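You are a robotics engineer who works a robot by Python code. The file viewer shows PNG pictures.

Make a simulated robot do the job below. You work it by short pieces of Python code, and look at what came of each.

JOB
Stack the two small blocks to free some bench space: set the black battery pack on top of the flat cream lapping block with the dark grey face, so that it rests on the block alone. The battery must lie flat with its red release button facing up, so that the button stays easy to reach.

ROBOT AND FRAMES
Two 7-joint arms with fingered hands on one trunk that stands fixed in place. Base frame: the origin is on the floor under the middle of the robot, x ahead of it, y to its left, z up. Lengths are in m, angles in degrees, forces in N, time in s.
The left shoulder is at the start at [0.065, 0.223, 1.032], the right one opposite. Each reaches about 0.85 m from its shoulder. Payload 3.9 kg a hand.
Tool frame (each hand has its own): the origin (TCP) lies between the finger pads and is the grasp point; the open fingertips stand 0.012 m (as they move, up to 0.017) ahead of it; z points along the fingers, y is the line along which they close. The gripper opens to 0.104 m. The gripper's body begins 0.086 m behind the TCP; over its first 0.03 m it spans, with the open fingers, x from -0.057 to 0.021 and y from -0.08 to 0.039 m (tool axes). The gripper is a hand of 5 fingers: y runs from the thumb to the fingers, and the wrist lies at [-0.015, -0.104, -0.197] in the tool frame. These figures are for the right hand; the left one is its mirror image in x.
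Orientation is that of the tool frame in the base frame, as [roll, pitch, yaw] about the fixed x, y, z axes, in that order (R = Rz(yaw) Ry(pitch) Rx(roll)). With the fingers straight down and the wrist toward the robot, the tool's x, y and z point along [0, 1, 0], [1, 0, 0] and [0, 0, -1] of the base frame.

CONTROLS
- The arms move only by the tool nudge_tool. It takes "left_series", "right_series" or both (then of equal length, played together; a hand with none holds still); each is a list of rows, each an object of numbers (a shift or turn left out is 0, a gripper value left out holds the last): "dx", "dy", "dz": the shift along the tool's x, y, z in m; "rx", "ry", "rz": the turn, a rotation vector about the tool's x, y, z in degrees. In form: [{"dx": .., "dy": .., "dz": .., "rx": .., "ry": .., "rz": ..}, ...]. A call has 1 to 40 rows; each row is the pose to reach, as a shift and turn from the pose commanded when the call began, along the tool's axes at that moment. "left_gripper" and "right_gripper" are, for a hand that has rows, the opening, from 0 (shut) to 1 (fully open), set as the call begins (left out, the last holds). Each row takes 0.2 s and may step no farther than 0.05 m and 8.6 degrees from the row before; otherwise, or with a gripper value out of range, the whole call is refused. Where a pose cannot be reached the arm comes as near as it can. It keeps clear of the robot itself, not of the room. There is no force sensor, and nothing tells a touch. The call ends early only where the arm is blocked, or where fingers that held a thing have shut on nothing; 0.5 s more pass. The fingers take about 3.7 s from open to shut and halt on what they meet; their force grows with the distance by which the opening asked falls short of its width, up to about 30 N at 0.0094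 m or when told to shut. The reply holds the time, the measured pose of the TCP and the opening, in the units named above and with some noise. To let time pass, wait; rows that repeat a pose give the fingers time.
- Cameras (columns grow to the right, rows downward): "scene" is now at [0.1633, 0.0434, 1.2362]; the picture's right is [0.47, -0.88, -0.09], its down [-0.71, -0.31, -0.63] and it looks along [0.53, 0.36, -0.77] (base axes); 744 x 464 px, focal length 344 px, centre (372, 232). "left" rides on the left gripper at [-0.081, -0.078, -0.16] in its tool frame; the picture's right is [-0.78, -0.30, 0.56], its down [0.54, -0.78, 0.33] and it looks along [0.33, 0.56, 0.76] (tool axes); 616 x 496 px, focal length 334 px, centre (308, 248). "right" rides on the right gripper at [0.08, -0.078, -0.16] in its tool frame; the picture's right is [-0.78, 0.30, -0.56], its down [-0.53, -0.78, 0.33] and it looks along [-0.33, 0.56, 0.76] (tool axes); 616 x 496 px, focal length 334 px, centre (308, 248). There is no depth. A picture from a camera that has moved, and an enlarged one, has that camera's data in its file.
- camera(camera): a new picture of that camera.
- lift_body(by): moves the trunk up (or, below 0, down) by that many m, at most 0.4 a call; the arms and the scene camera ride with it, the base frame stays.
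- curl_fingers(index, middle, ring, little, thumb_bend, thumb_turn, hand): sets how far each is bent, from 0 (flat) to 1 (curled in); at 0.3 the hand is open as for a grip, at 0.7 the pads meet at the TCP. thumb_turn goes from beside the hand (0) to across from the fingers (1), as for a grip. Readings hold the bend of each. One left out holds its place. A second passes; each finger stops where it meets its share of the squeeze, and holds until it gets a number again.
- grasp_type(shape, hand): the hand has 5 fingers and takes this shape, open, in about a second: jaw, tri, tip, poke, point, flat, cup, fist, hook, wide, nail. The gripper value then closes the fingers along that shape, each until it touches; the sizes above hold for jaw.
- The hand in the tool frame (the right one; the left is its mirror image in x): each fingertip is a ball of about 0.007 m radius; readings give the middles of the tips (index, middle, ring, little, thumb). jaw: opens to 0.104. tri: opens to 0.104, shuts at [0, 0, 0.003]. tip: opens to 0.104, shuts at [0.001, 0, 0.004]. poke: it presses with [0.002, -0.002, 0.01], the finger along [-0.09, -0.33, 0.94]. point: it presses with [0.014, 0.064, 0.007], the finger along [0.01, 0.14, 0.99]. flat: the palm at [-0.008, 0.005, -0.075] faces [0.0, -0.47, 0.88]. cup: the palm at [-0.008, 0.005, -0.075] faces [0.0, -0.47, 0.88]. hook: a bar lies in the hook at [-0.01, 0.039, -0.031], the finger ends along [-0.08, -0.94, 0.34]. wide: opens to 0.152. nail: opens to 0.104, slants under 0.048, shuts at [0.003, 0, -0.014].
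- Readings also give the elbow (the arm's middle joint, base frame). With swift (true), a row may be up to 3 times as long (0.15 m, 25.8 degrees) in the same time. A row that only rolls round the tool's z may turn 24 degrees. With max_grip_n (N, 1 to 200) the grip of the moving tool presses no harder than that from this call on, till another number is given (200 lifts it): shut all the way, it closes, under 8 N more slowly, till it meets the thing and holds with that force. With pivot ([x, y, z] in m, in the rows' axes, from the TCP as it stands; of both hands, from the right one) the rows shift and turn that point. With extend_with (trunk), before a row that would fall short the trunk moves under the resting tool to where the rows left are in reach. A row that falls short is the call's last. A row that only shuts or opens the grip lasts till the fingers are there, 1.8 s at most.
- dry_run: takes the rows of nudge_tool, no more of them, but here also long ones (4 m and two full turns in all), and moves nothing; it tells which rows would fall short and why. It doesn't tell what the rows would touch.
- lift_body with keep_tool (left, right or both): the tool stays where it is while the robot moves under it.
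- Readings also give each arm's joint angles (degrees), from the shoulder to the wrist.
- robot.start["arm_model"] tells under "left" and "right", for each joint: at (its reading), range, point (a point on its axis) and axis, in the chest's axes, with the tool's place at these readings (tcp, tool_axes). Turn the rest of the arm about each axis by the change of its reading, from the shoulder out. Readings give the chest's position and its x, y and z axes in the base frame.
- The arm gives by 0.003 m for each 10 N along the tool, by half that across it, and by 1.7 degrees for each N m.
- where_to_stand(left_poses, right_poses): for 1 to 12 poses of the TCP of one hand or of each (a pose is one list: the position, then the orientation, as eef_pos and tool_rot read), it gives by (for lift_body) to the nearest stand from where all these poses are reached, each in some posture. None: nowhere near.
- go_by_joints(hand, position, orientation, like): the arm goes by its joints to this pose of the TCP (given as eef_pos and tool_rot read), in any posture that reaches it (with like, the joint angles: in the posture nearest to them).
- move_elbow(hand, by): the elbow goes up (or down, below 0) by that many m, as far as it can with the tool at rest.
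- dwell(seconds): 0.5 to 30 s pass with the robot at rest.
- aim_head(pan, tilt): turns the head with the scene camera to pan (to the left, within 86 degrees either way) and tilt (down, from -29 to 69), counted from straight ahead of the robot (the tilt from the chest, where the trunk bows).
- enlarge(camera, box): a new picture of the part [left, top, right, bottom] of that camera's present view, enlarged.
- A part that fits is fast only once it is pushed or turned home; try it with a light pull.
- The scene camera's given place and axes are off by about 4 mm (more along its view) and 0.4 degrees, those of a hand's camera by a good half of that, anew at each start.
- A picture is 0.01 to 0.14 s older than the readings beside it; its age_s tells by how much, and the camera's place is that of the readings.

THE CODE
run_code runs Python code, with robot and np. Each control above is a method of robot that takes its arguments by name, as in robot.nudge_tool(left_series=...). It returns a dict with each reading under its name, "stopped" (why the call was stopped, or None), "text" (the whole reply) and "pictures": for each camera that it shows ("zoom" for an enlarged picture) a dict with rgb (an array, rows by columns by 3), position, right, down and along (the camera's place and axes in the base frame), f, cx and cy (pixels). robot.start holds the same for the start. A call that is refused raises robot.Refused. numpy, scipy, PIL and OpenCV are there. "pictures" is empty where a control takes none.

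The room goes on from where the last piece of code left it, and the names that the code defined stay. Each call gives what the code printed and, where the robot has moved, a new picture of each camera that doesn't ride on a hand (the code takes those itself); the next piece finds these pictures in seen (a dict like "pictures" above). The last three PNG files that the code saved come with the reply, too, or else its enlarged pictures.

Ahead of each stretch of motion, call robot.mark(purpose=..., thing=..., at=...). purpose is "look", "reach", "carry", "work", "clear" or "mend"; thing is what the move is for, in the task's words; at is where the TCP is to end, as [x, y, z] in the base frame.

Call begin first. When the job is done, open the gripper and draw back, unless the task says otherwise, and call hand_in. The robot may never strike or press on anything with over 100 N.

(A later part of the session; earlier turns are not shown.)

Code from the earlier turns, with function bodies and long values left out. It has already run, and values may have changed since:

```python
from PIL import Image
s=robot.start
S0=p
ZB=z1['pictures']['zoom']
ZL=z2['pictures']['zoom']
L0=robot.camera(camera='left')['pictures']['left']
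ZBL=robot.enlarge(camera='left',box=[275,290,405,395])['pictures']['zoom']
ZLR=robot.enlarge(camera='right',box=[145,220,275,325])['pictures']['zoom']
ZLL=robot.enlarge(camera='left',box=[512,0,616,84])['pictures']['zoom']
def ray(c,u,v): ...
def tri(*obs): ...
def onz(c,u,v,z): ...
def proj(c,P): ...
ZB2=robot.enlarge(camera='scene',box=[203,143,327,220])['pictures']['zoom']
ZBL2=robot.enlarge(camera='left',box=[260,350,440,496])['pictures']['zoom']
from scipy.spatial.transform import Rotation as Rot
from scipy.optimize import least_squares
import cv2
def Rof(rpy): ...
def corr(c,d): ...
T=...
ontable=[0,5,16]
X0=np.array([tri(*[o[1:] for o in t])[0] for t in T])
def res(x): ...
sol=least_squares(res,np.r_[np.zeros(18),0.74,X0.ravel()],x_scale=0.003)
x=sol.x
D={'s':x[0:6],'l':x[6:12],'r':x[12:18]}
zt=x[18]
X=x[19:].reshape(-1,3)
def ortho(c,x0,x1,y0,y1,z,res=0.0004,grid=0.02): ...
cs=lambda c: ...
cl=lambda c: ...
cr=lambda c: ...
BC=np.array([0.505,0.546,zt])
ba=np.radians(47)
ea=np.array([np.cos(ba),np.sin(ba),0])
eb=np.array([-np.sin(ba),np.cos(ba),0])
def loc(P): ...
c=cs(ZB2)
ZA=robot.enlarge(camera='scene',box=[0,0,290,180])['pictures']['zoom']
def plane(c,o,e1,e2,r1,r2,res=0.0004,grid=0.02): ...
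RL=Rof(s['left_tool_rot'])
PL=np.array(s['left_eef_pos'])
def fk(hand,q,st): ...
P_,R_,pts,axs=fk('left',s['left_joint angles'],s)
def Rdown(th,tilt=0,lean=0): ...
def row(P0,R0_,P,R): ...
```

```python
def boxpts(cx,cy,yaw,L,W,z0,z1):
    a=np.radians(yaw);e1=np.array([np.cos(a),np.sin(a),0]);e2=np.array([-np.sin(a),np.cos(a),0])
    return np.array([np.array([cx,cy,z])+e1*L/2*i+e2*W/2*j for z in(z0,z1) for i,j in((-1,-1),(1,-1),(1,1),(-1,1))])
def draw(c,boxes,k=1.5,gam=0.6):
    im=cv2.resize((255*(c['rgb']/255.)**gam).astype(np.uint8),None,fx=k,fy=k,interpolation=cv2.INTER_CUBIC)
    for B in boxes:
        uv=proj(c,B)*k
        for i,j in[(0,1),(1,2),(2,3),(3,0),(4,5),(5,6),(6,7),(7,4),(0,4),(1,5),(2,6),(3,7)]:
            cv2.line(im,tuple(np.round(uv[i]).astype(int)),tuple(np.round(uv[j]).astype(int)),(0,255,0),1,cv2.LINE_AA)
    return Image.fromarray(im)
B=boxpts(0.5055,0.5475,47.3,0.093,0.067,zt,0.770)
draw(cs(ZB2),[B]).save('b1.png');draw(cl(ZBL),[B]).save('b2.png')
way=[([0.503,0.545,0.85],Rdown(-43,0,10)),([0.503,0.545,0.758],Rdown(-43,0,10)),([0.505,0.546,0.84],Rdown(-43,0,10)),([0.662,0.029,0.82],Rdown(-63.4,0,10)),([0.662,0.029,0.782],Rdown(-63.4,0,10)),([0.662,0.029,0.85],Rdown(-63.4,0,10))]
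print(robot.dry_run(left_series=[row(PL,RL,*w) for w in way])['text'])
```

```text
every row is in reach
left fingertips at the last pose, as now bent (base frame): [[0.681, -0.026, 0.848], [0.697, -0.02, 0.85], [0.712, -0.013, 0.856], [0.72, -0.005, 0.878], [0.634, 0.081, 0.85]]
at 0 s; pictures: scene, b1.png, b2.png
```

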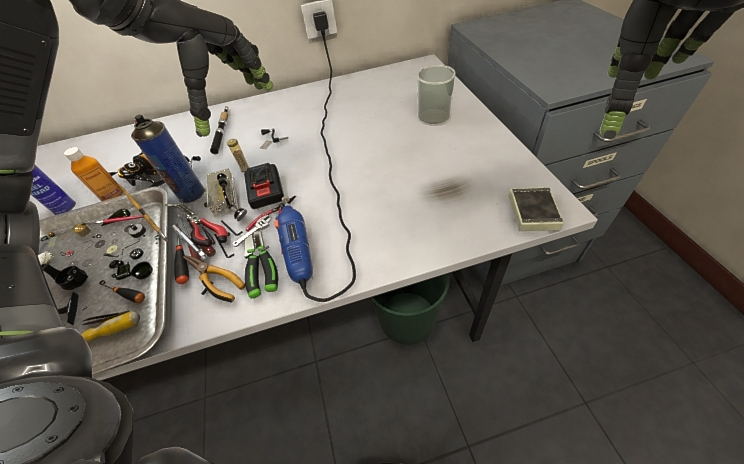

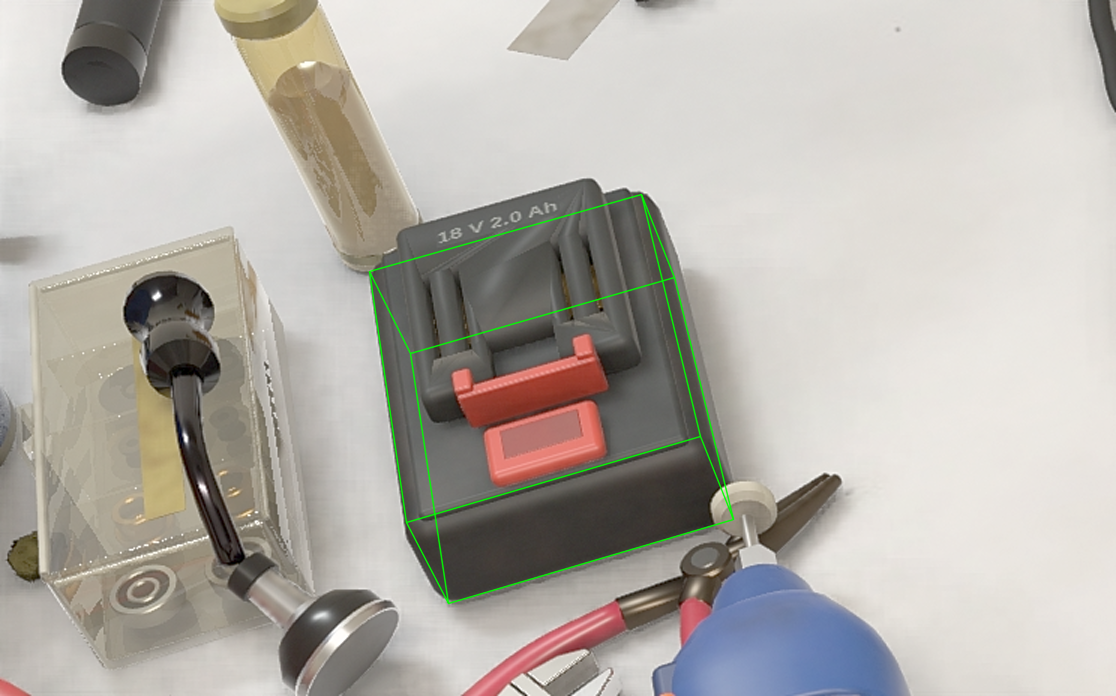

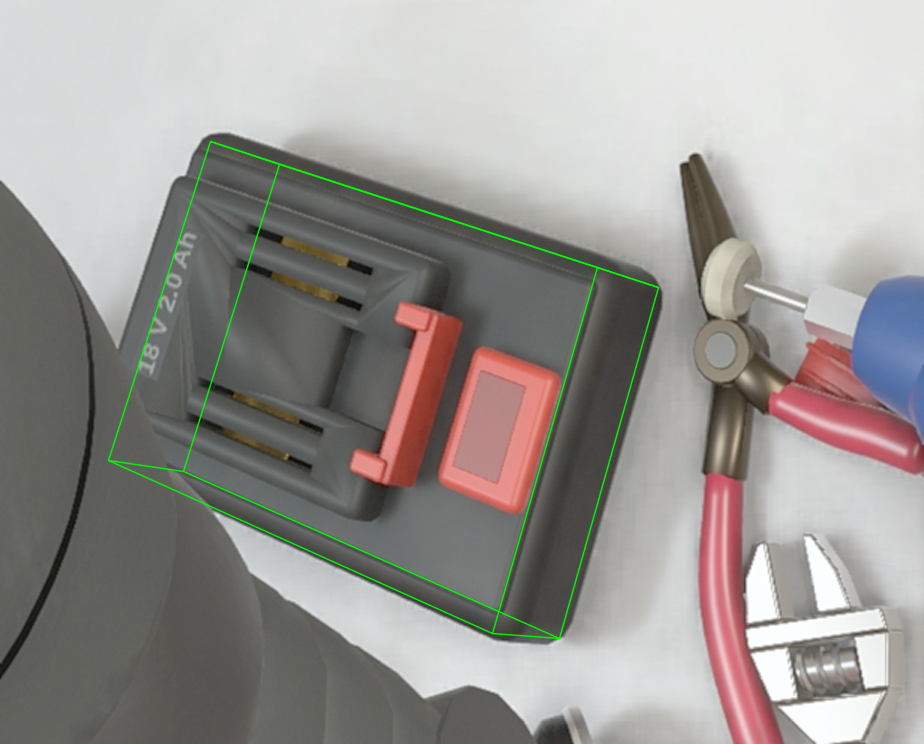

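```python
from scipy.spatial.transform import Slerp
def sm(t): return t*t*(3-2*t)
def bez(Ps,t):
    Ps=[np.array(q,float) for q in Ps]
    while len(Ps)>1: Ps=[a*(1-t)+b*t for a,b in zip(Ps[:-1],Ps[1:])]
    return Ps[0]
cmdP,cmdR=PL.copy(),RL.copy()
def plan(ctrl,R1,n):
    sl=Slerp([0,1],Rot.from_matrix([cmdR,R1]))
    return [(bez([cmdP]+list(ctrl),sm(i/n)),sl(sm(i/n)).as_matrix()) for i in range(1,n+1)]
def go(way,**kw):
    global cmdP,cmdR,st
    st=robot.nudge_tool(left_series=[row(cmdP,cmdR,*w) for w in way],**kw)
    cmdP,cmdR=np.array(way[-1][0]),way[-1][1]
    print(st['stopped']);print(st['text']);print('cmd',cmdP,Rot.from_matrix(cmdR).as_euler('xyz',degrees=True))
    return st
RG=Rdown(-42.8,0,10)
robot.mark(purpose='reach',thing='black battery pack',at=[0.504,0.545,0.756])
go(plan([[0.49,0.52,0.97],[0.504,0.545,0.91],[0.504,0.545,0.83]],RG,11),left_gripper=0.8)
L1=robot.camera(camera='left')['pictures']['left']
B=boxpts(0.5052,0.5458,47.2,0.098,0.071,zt,0.769)
draw(L1,[B],2,0.8).save('L1.png')
Z1=robot.enlarge(camera='scene',box=[60,20,360,230])['pictures']['zoom']
draw(Z1,[],1.6,0.7).save('Z1.png')
```

```text
None
time: 3.5
left_eef_pos: [0.503, 0.5427, 0.8311]
left_tool_rot: [-179.9, -10.1, 47.2]
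left_width: 0.0846
left_shape: jaw
left_bend: [0.38, 0.38, 0.38, 0.38, 0.37, 0.98]
left_fingertips: [[-0.0055, 0.049, 0.0042], [0.0119, 0.0481, 0.0033], [0.0266, 0.0491, -0.0003], [0.0426, 0.0493, -0.0149], [0.0006, -0.0484, 0.0029]]
left_joint angles: [35.5, 69.7, -1.2, 79.7, 89.5, -79.1, -54.1]
left_elbow: [0.1294, 0.5279, 0.9393]
right_eef_pos: [0.5603, -0.0037, 1.0352]
right_tool_rot: [-179.8, 0.1, 90.1]
right_width: 0.1036
right_shape: jaw
right_bend: [0.3, 0.3, 0.3, 0.3, 0.3, 0.97]
right_fingertips: [[0.0059, 0.0574, 0.0032], [-0.011, 0.0591, 0.0043], [-0.0282, 0.0589, 0.0002], [-0.0431, 0.0575, -0.019], [-0.0002, -0.0588, 0.0016]]
right_joint angles: [117.3, 15.4, -74.9, 87.7, -110.4, 98.0, -111.9]
right_elbow: [0.3715, -0.2903, 1.127]
left joints allow a turn about the tool's z of: [120.0, -130.0]
trunk travel left (down, up): [-0.159, 0.233]
chest position: [0.0282, 0.0041, 1.0401]
chest axes: [[0.9814, -0.0004, -0.1921], [0.0, 1.0, -0.0022], [0.1921, 0.0021, 0.9814]]
head pan, tilt: [28.6, 40.6]
cmd [0.504 0.545 0.83 ] [180.  -10.   47.2]
at 3 s; pictures: scene, L1.png, Z1.png
```

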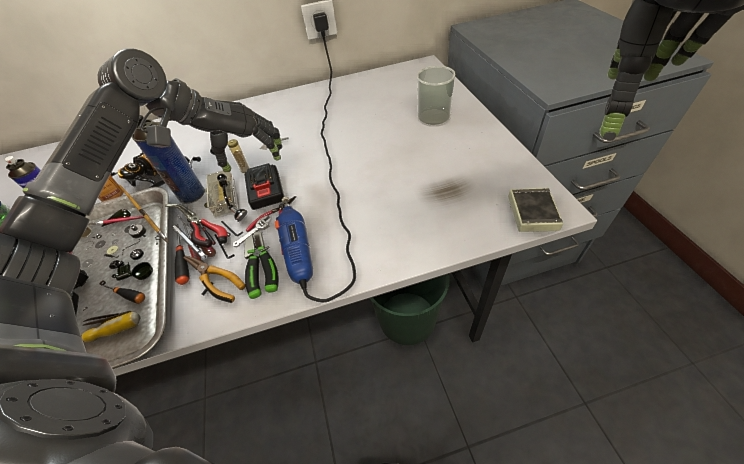

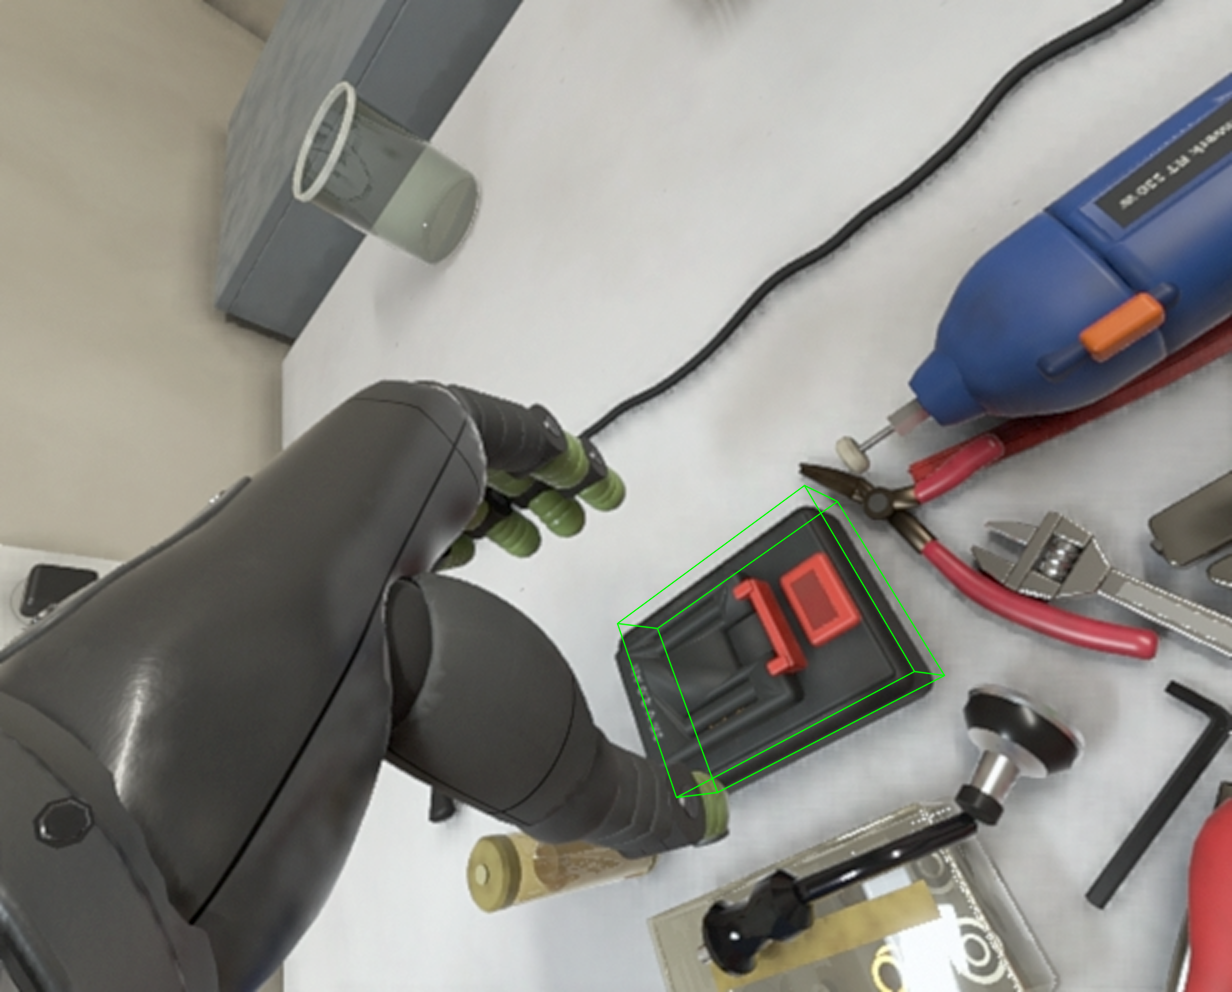

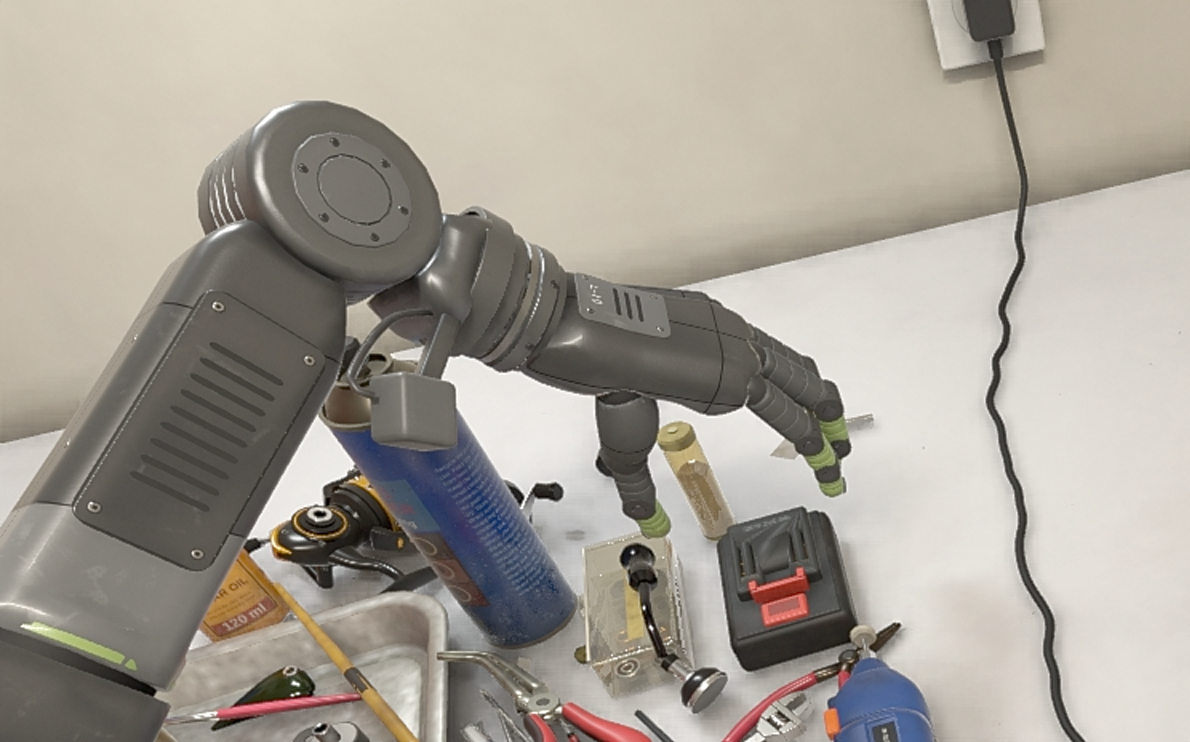

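```python
ZB3=robot.enlarge(camera='left',box=[290,210,530,410])['pictures']['zoom']
draw(ZB3,[],2,0.7).save('b1.png')
P_,R_,pts,axs=fk('left',st['left_joint angles'],st);print(P_);print(pts);print(axs)
def cyl(c0,ax,r,h,n=40):
    u=np.cross(ax,[0,0,1.]) if abs(ax[2])<0.99 else np.array([1.,0,0]);u/=np.linalg.norm(u);v=np.cross(ax,u);t=np.linspace(0,2*np.pi,n)
    return np.concatenate([c0+ax*k+r*(np.outer(np.cos(t),u)+np.outer(np.sin(t),v)) for k in(-h,h)])
im=np.array(draw(Z1,[],1.6,0.7))
for uv in proj(cs(Z1),cyl(pts[5],axs[5],0.04,0.042))*1.6: cv2.circle(im,tuple(uv.astype(int)),2,(0,255,0),-1)
Image.fromarray(im).save('Z1.png')
```

```text
[0.5021 0.5437 0.8342]
[[0.0655 0.1557 1.0331]
 [0.0656 0.2252 1.0331]
 [0.0797 0.3174 1.0021]
 [0.1311 0.5322 0.9375]
 [0.2205 0.5663 0.9622]
 [0.4115 0.5994 1.0309]
 [0.4411 0.5827 0.9877]]
[[ 0.     -1.      0.0003]
 [ 0.9097  0.0001  0.4153]
 [-0.144  -0.9378  0.316 ]
 [ 0.3703 -0.3471 -0.8616]
 [-0.9287 -0.1607 -0.3343]
 [ 0.0257 -0.9269  0.3745]
 [-0.5389  0.3026  0.7861]]
at 3 s; pictures: b1.png, Z1.png
```

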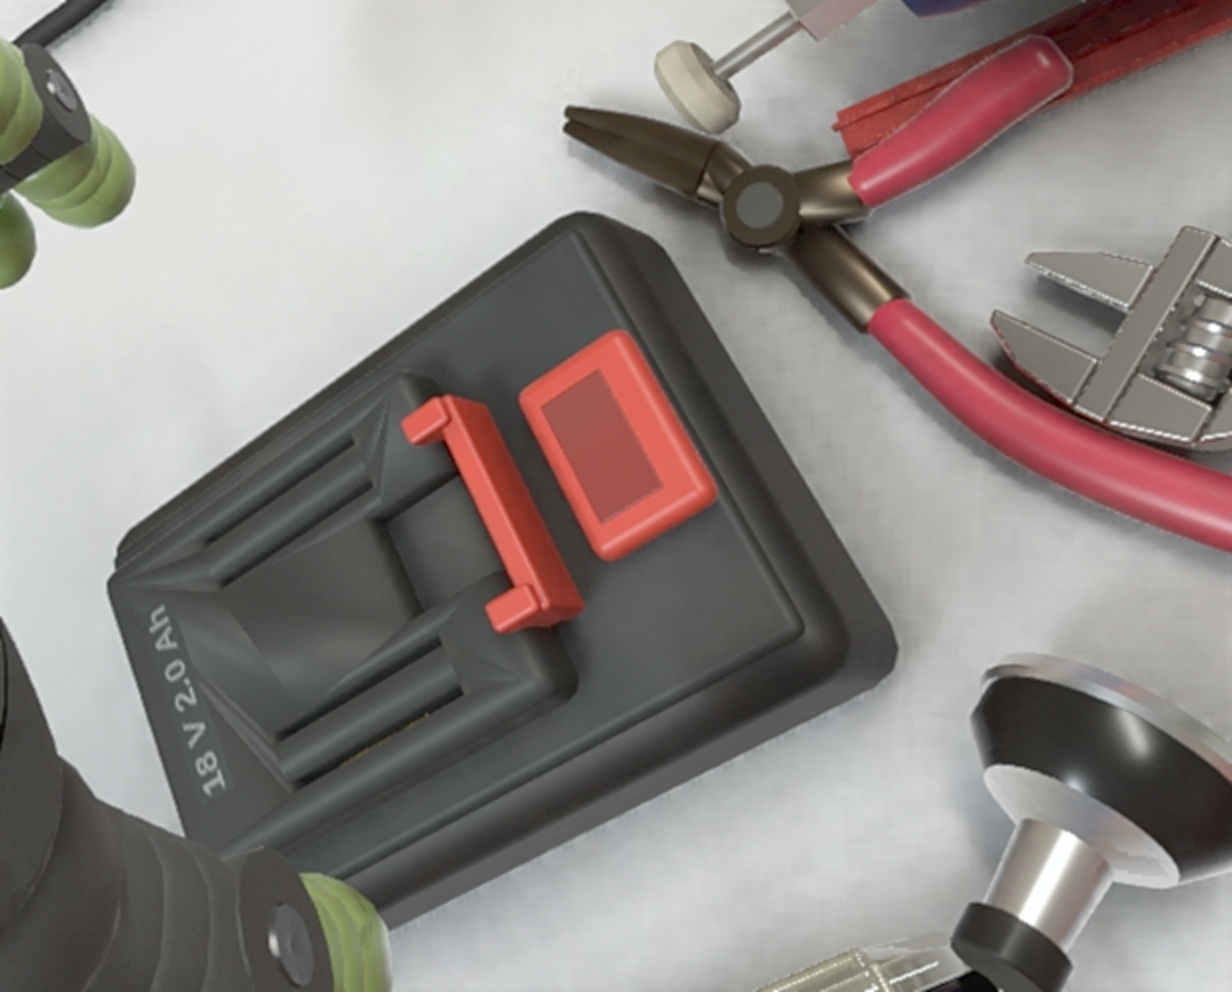

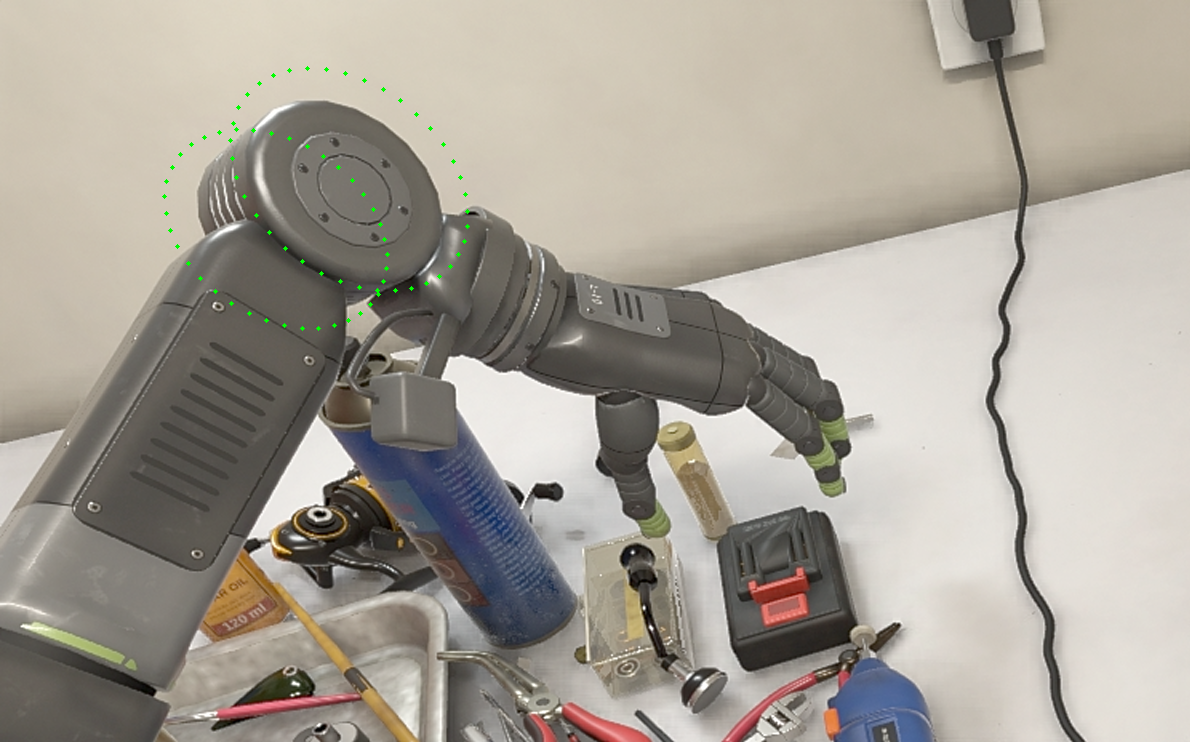

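```python
def corr(c,d):
    M=np.stack([c['right'],c['down'],c['along']],1)
    R=Rot.from_rotvec(M@d[3:]).as_matrix()
    c2=dict(c);c2['position']=c['position']+M@d[:3]
    for k in('right','down','along'): c2[k]=R@c[k]
    return c2
T2=[list(t) for t in T]
for i,(u,v) in {6:(603,555),7:(521,391),8:(619,331),9:(712,492),10:(497,618),11:(411,428),12:(759,206),13:(567,118),14:(214,790),15:(156,612)}.items():
    T2[i].append(('l',ZB3,u/2,v/2))
T2[16].append(('l',L1,284/2,363/2))
T2+= [[('s',ZB2,422/1.5,517/1.5),('l',ZBL,503/1.5,613/1.5),('l',ZB3,801/2,633/2)],
      [('s',ZB2,688/1.5,441/1.5),('l',ZBL,593/1.5,283/1.5),('l',ZB3,574/2,229/2)],
      [('s',ZB,217,28),('l',L1,483/2,875/2)],
      [('s',ZB2,156,152),('l',L1,650/2,918/2)]]
X0=np.array([tri(*[o[1:] for o in t])[0] for t in T2])
T=T2
sol=least_squares(res,np.r_[np.zeros(18),0.74,X0.ravel()],x_scale=0.003)
x=sol.x;D={'s':x[0:6],'l':x[6:12],'r':x[12:18]};zt=x[18];X=x[19:].reshape(-1,3)
print(sol.cost,zt);print({k:(v[:3],np.degrees(v[3:])) for k,v in D.items()});print(X)
BC=np.array([0.505,0.546,zt])
print(np.array([loc(q) for q in X[6:]]))
print('box near top', loc(onz(cl(L1),922/2,805/2,X[-1,2])),'box near bot',loc(onz(cl(L1),950/2,802/2,zt)))
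Image.fromarray(ortho(cl(L1),0.40,0.64,0.44,0.72,0.765,0.0003)).save('o1.png')
```

```text
6.558520162968155 0.7394514499277038
{'s': (array([-0.0026,  0.002 , -0.0047]), array([-0.02  , -0.3587, -0.2035])), 'l': (array([ 0.0006, -0.0005,  0.0007]), array([-0.004 , -0.0987,  0.0759])), 'r': (array([-0.0007, -0.    ,  0.0002]), array([-0.0106, -0.0449,  0.0035]))}
[[ 0.6605  0.0939  0.7399]
 [ 0.6864  0.0664  0.7651]
 [ 0.7079  0.0234  0.7649]
 [ 0.6193  0.0328  0.7644]
 [ 0.6401 -0.0105  0.7645]
 [ 0.6926 -0.0761  0.7393]
 [ 0.476   0.5359  0.7726]
 [ 0.4941  0.5189  0.7728]
 [ 0.4838  0.5072  0.7705]
 [ 0.4647  0.5238  0.7719]
 [ 0.485   0.5479  0.7782]
 [ 0.5051  0.5282  0.7793]
 [ 0.4804  0.484   0.7483]
 [ 0.5175  0.4748  0.7432]
 [ 0.5213  0.5874  0.7771]
 [ 0.5423  0.5684  0.7768]
 [ 1.2191  0.4513  0.7392]
 [ 0.3642  0.5063  0.7435]
 [ 0.3431  0.4934  0.7414]
 [ 0.4518  0.5365  0.7666]
 [ 0.4965  0.4949  0.7671]
 [ 0.5419  0.6429  0.8214]
 [ 0.5069  0.6452  0.7725]]
[[-0.0272  0.0143  0.0332]
 [-0.0273 -0.0105  0.0333]
 [-0.0429 -0.011   0.0311]
 [-0.0437  0.0143  0.0324]
 [-0.0123  0.0159  0.0388]
 [-0.013  -0.0122  0.0399]
 [-0.0621 -0.0243  0.0089]
 [-0.0436 -0.0577  0.0038]
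 [ 0.0414  0.0163  0.0377]
 [ 0.0419 -0.012   0.0374]
 [ 0.4178 -0.5869 -0.0002]
 [-0.1251  0.0759  0.004 ]
 [-0.1489  0.0826  0.0019]
 [-0.0432  0.0324  0.0272]
 [-0.0432 -0.0286  0.0277]
 [ 0.096   0.0391  0.0819]
 [ 0.0738  0.0663  0.033 ]]
box near top [-0.0337  0.0663  0.033 ] box near bot [-0.0295  0.0668  0.    ]
at 3 s; pictures: o1.png
```

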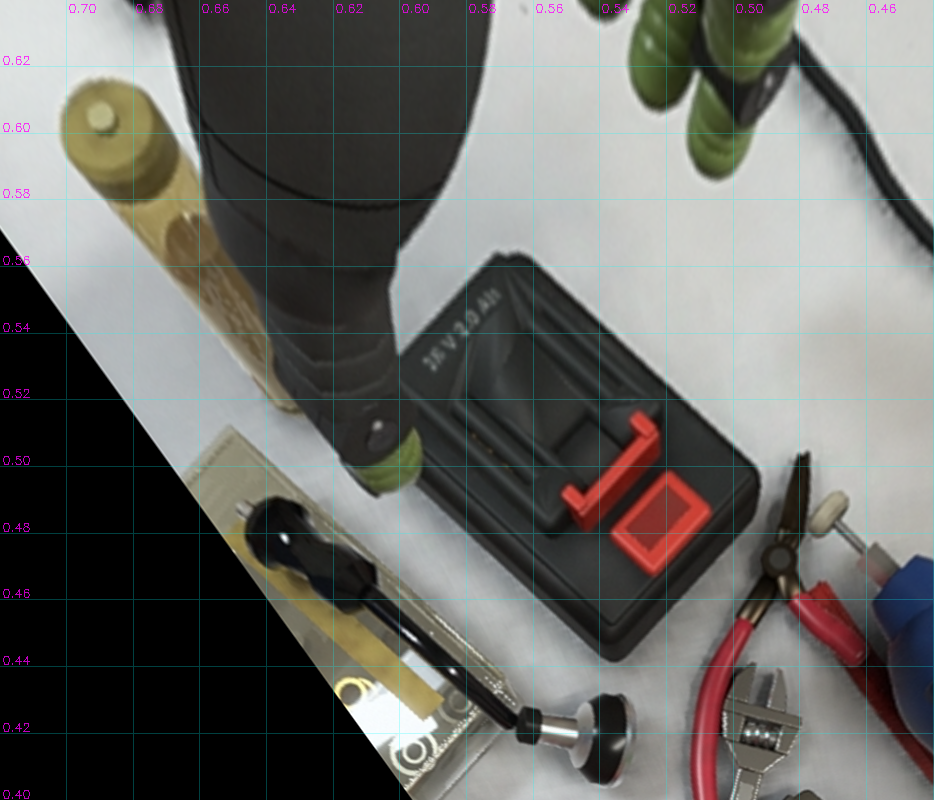

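```python
G=BC+ea*0.0005+eb*0.003;G[2]=0.756
robot.mark(purpose='reach',thing='black battery pack',at=[float(v) for v in G])
go(plan([[G[0],G[1],0.80],G],RG,7))
L2=robot.camera(camera='left')['pictures']['left']
draw(L2,[],2,0.8).save('L1.png')
Z2=robot.enlarge(camera='scene',box=[170,120,330,220])['pictures']['zoom']
draw(Z2,[],1.6,0.7).save('Z1.png')
```

```text
None
time: 5.3
left_eef_pos: [0.5018, 0.5481, 0.7567]
left_tool_rot: [-179.9, -10.0, 47.2]
left_width: 0.0846
left_shape: jaw
left_bend: [0.38, 0.38, 0.38, 0.38, 0.37, 0.98]
left_fingertips: [[-0.0055, 0.049, 0.0042], [0.0119, 0.0481, 0.0033], [0.0266, 0.0491, -0.0003], [0.0426, 0.0493, -0.0149], [0.0006, -0.0484, 0.0029]]
left_joint angles: [27.4, 65.5, 0.3, 76.8, 88.2, -72.3, -60.1]
left_elbow: [0.1234, 0.5213, 0.9094]
right_eef_pos: [0.5603, -0.0036, 1.0351]
right_tool_rot: [-179.8, 0.1, 90.1]
right_width: 0.1036
right_shape: jaw
right_bend: [0.3, 0.3, 0.3, 0.3, 0.3, 0.97]
right_fingertips: [[0.0059, 0.0574, 0.0032], [-0.011, 0.0591, 0.0043], [-0.0282, 0.0589, 0.0002], [-0.0431, 0.0575, -0.019], [-0.0002, -0.0588, 0.0016]]
right_joint angles: [117.3, 15.4, -74.9, 87.7, -110.4, 98.0, -111.9]
right_elbow: [0.3715, -0.2903, 1.127]
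left joints allow a turn about the tool's z of: [120.0, -270.0]
trunk travel left (down, up): [-0.159, 0.233]
chest position: [0.0282, 0.0041, 1.0401]
chest axes: [[0.9814, -0.0004, -0.1922], [0.0, 1.0, -0.0022], [0.1922, 0.0022, 0.9814]]
head pan, tilt: [28.6, 40.6]
cmd [0.5031 0.5484 0.756 ] [180.  -10.   47.2]
at 5 s; pictures: scene, L1.png, Z1.png
```

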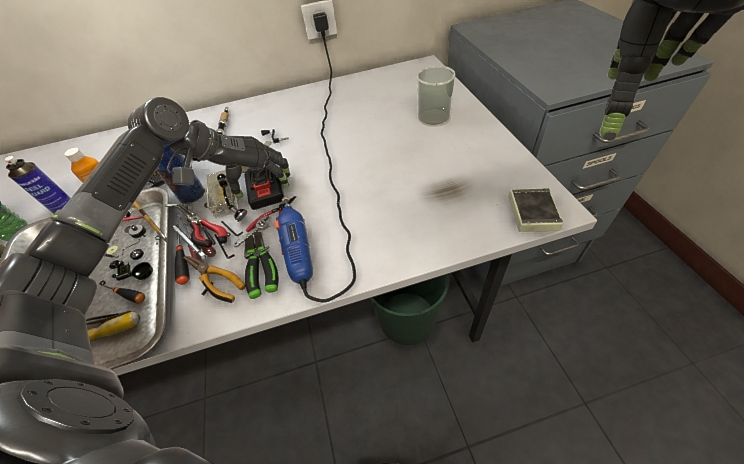

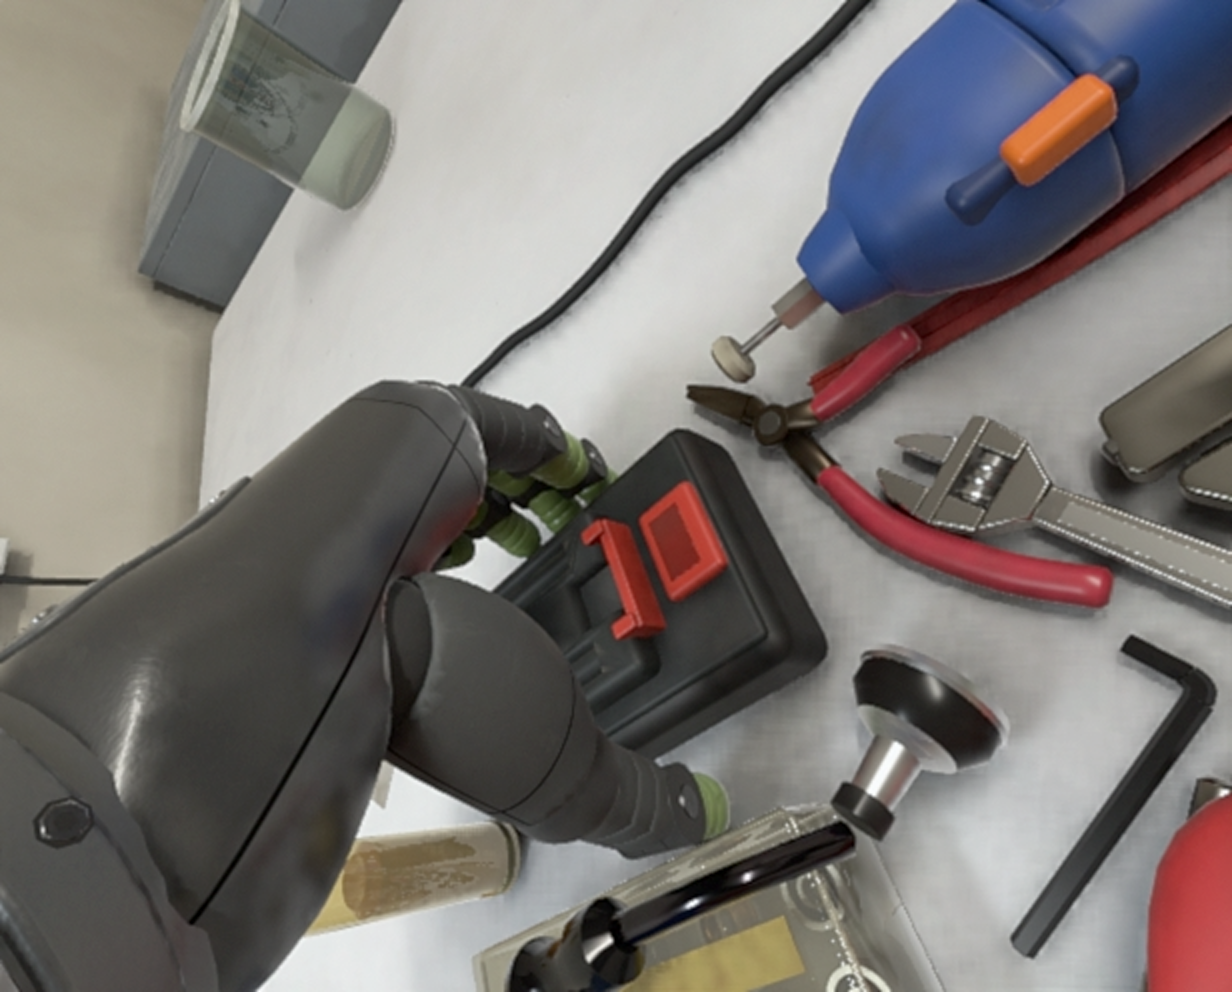

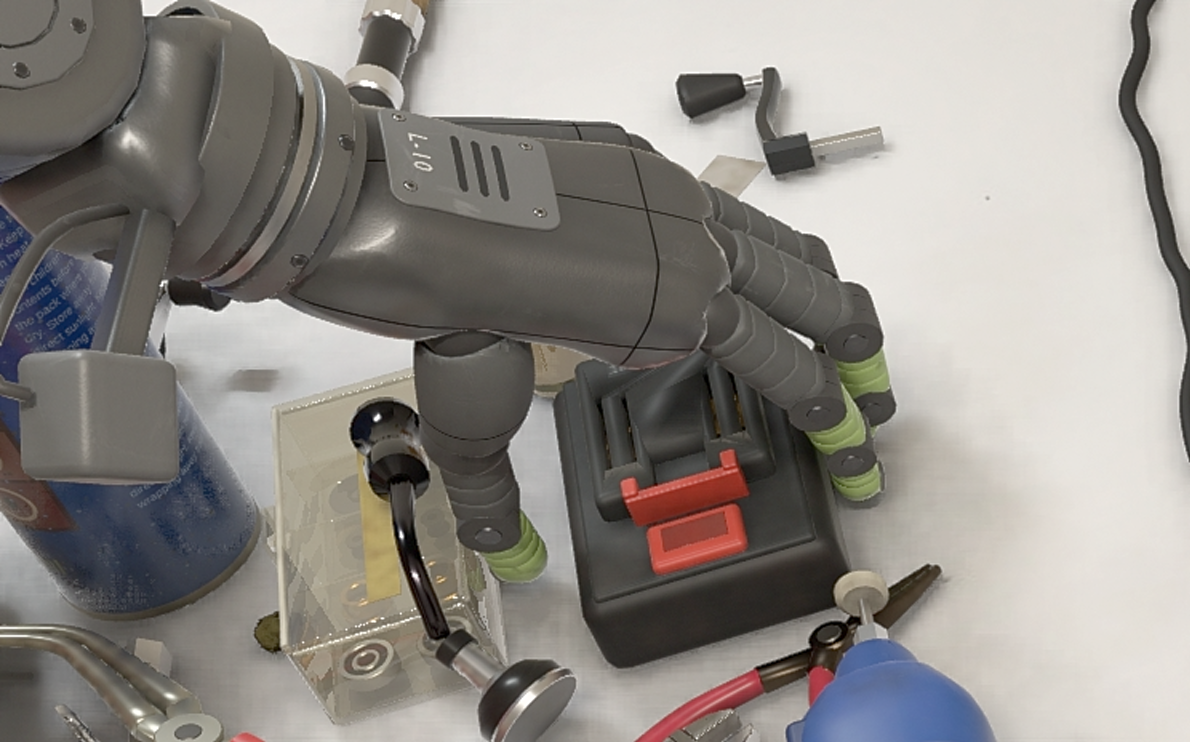

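```python
go([(cmdP,cmdR)],left_gripper=0.0,max_grip_n=22)
stG=st
L3=robot.camera(camera='left')['pictures']['left']
ZG=robot.enlarge(camera='left',box=[230,190,430,350])['pictures']['zoom']
draw(L3,[],2,0.8).save('L1.png')
Z3=robot.enlarge(camera='scene',box=[170,120,330,220])['pictures']['zoom']
draw(Z3,[],1.6,0.7).save('Z1.png')
```

```text
None
time: 7.0
left_eef_pos: [0.5015, 0.5484, 0.7568]
left_tool_rot: [-179.8, -10.1, 47.2]
left_width: 0.0674
left_shape: jaw
left_bend: [0.44, 0.43, 0.44, 0.49, 0.45, 0.99]
left_fingertips: [[-0.0061, 0.0409, 0.0039], [0.0107, 0.0417, 0.0043], [0.0282, 0.0426, -0.0002], [0.0423, 0.0349, -0.0095], [-0.0008, -0.04, 0.0032]]
left_joint angles: [27.4, 65.6, 0.2, 76.8, 88.1, -72.4, -60.1]
left_elbow: [0.1234, 0.5213, 0.9094]
right_eef_pos: [0.5603, -0.0035, 1.0351]
right_tool_rot: [-179.8, 0.1, 90.1]
right_width: 0.1036
right_shape: jaw
right_bend: [0.3, 0.3, 0.3, 0.3, 0.3, 0.97]
right_fingertips: [[0.0059, 0.0574, 0.0032], [-0.011, 0.0591, 0.0043], [-0.0282, 0.0589, 0.0002], [-0.0431, 0.0575, -0.019], [-0.0002, -0.0588, 0.0016]]
right_joint angles: [117.3, 15.4, -74.9, 87.7, -110.4, 98.0, -111.9]
right_elbow: [0.3715, -0.2903, 1.127]
left joints allow a turn about the tool's z of: [120.0, -270.0]
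trunk travel left (down, up): [-0.159, 0.233]
chest position: [0.0282, 0.0042, 1.0401]
chest axes: [[0.9814, -0.0003, -0.1922], [-0.0001, 1.0, -0.0023], [0.1922, 0.0023, 0.9814]]
head pan, tilt: [28.6, 40.6]
cmd [0.5031 0.5484 0.756 ] [180.  -10.   47.2]
at 7 s; pictures: scene, L1.png, Z1.png
```

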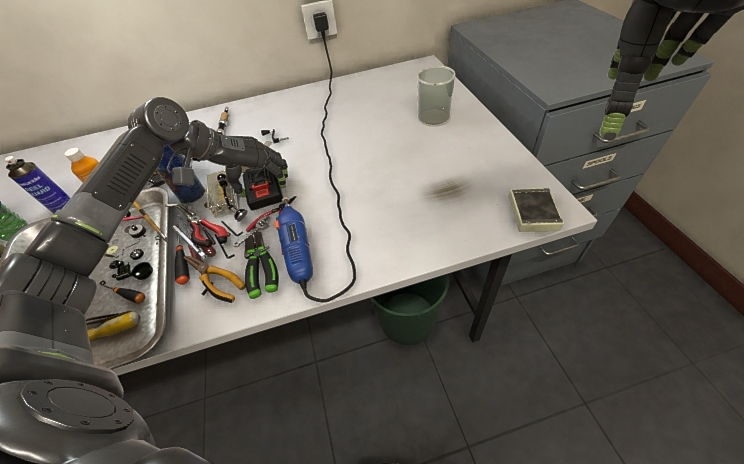

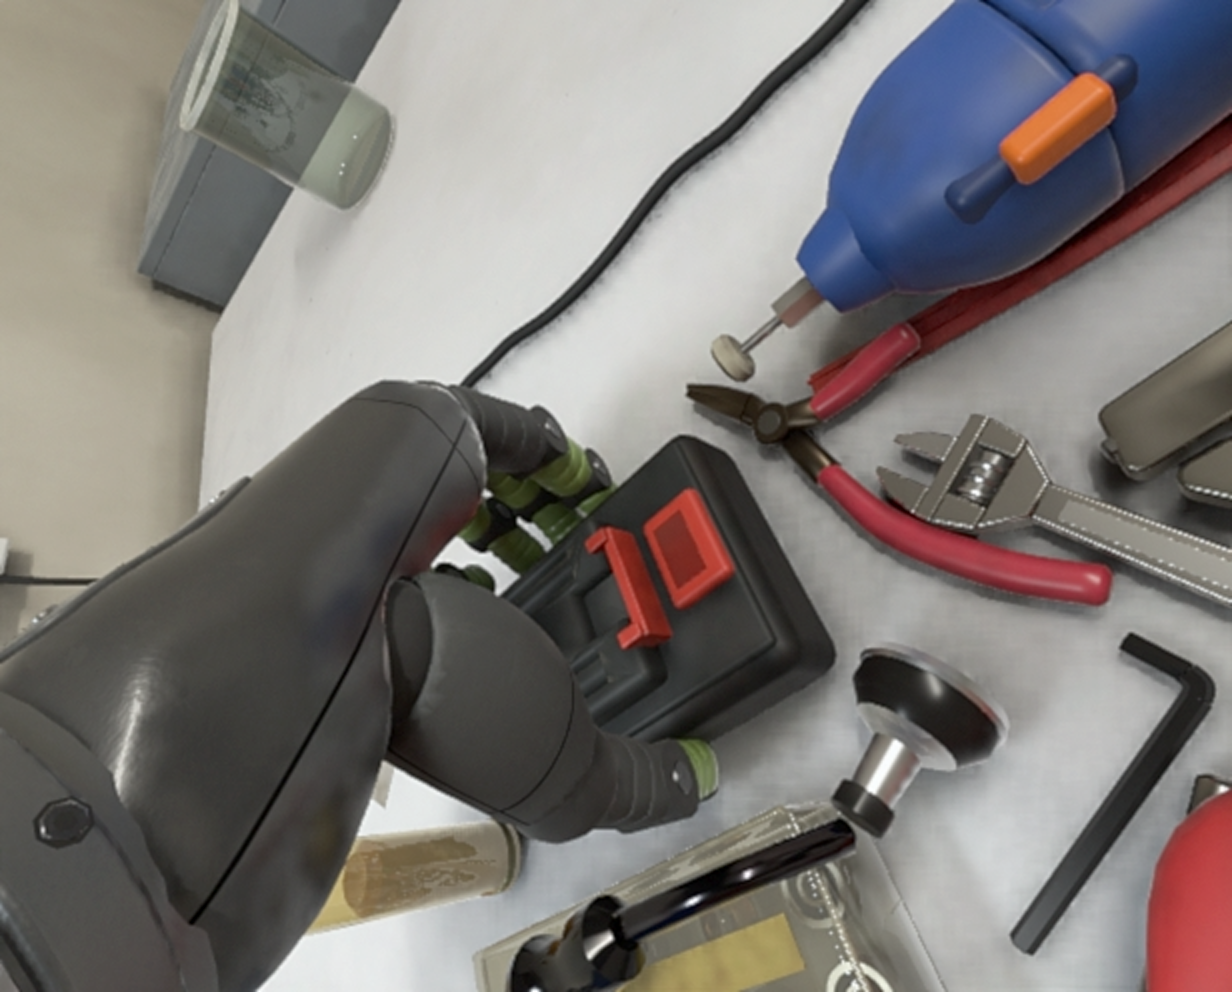

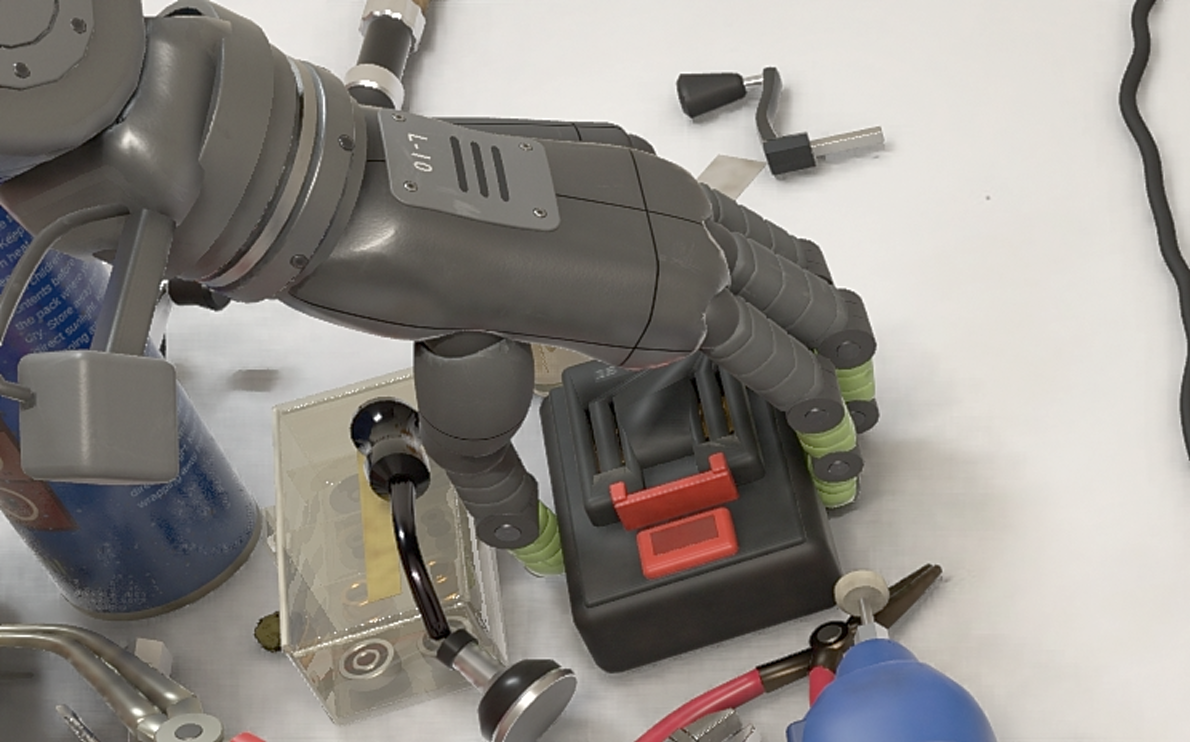

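```python
KC=X[1:5].mean(0);kd=(X[1]+X[2]-X[3]-X[4]);kyaw=np.degrees(np.arctan2(kd[1],kd[0]));print(KC,kyaw)
robot.mark(purpose='carry',thing='black battery pack',at=[float(KC[0]),float(KC[1]),0.781])
go(plan([[G[0],G[1],0.83]],RG,6))
ZH=robot.enlarge(camera='left',box=[230,190,430,350])['pictures']['zoom']
Image.fromarray(np.hstack([np.array(draw(ZG,[],1,0.7)),np.array(draw(ZH,[],1,0.7))])).save('L1.png')
Z4=robot.enlarge(camera='scene',box=[130,95,330,220])['pictures']['zoom']
draw(Z4,[],1.6,0.7).save('Z1.png')
```

```text
[0.6634 0.028  0.7647] 26.60481715149142
None
time: 8.6
left_eef_pos: [0.4995, 0.5491, 0.8309]
left_tool_rot: [-179.9, -10.0, 47.2]
left_width: 0.066
left_shape: jaw
left_bend: [0.44, 0.43, 0.44, 0.49, 0.46, 0.99]
left_fingertips: [[-0.0061, 0.0409, 0.0039], [0.0107, 0.0417, 0.0043], [0.0282, 0.0426, -0.0002], [0.0426, 0.0385, -0.0127], [-0.0003, -0.0401, 0.0029]]
left_joint angles: [35.3, 69.7, -0.5, 79.1, 89.5, -79.7, -54.8]
left_elbow: [0.1311, 0.5298, 0.9365]
right_eef_pos: [0.5605, -0.0035, 1.035]
right_tool_rot: [-179.8, 0.1, 90.1]
right_width: 0.1036
right_shape: jaw
right_bend: [0.3, 0.3, 0.3, 0.3, 0.3, 0.97]
right_fingertips: [[0.0059, 0.0574, 0.0032], [-0.011, 0.0591, 0.0043], [-0.0282, 0.0589, 0.0002], [-0.0431, 0.0575, -0.019], [-0.0002, -0.0588, 0.0016]]
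right_joint angles: [117.3, 15.5, -74.8, 87.8, -110.4, 98.0, -111.9]
right_elbow: [0.3715, -0.2903, 1.127]
left joints allow a turn about the tool's z of: [120.0, -130.0]
trunk travel left (down, up): [-0.159, 0.233]
chest position: [0.0286, 0.0045, 1.0401]
chest axes: [[0.9813, -0.0005, -0.1926], [0.0, 1.0, -0.0026], [0.1926, 0.0025, 0.9813]]
head pan, tilt: [28.6, 40.6]
cmd [0.5031 0.5484 0.83  ] [180.  -10.   47.2]
at 9 s; pictures: scene, L1.png, Z1.png
```

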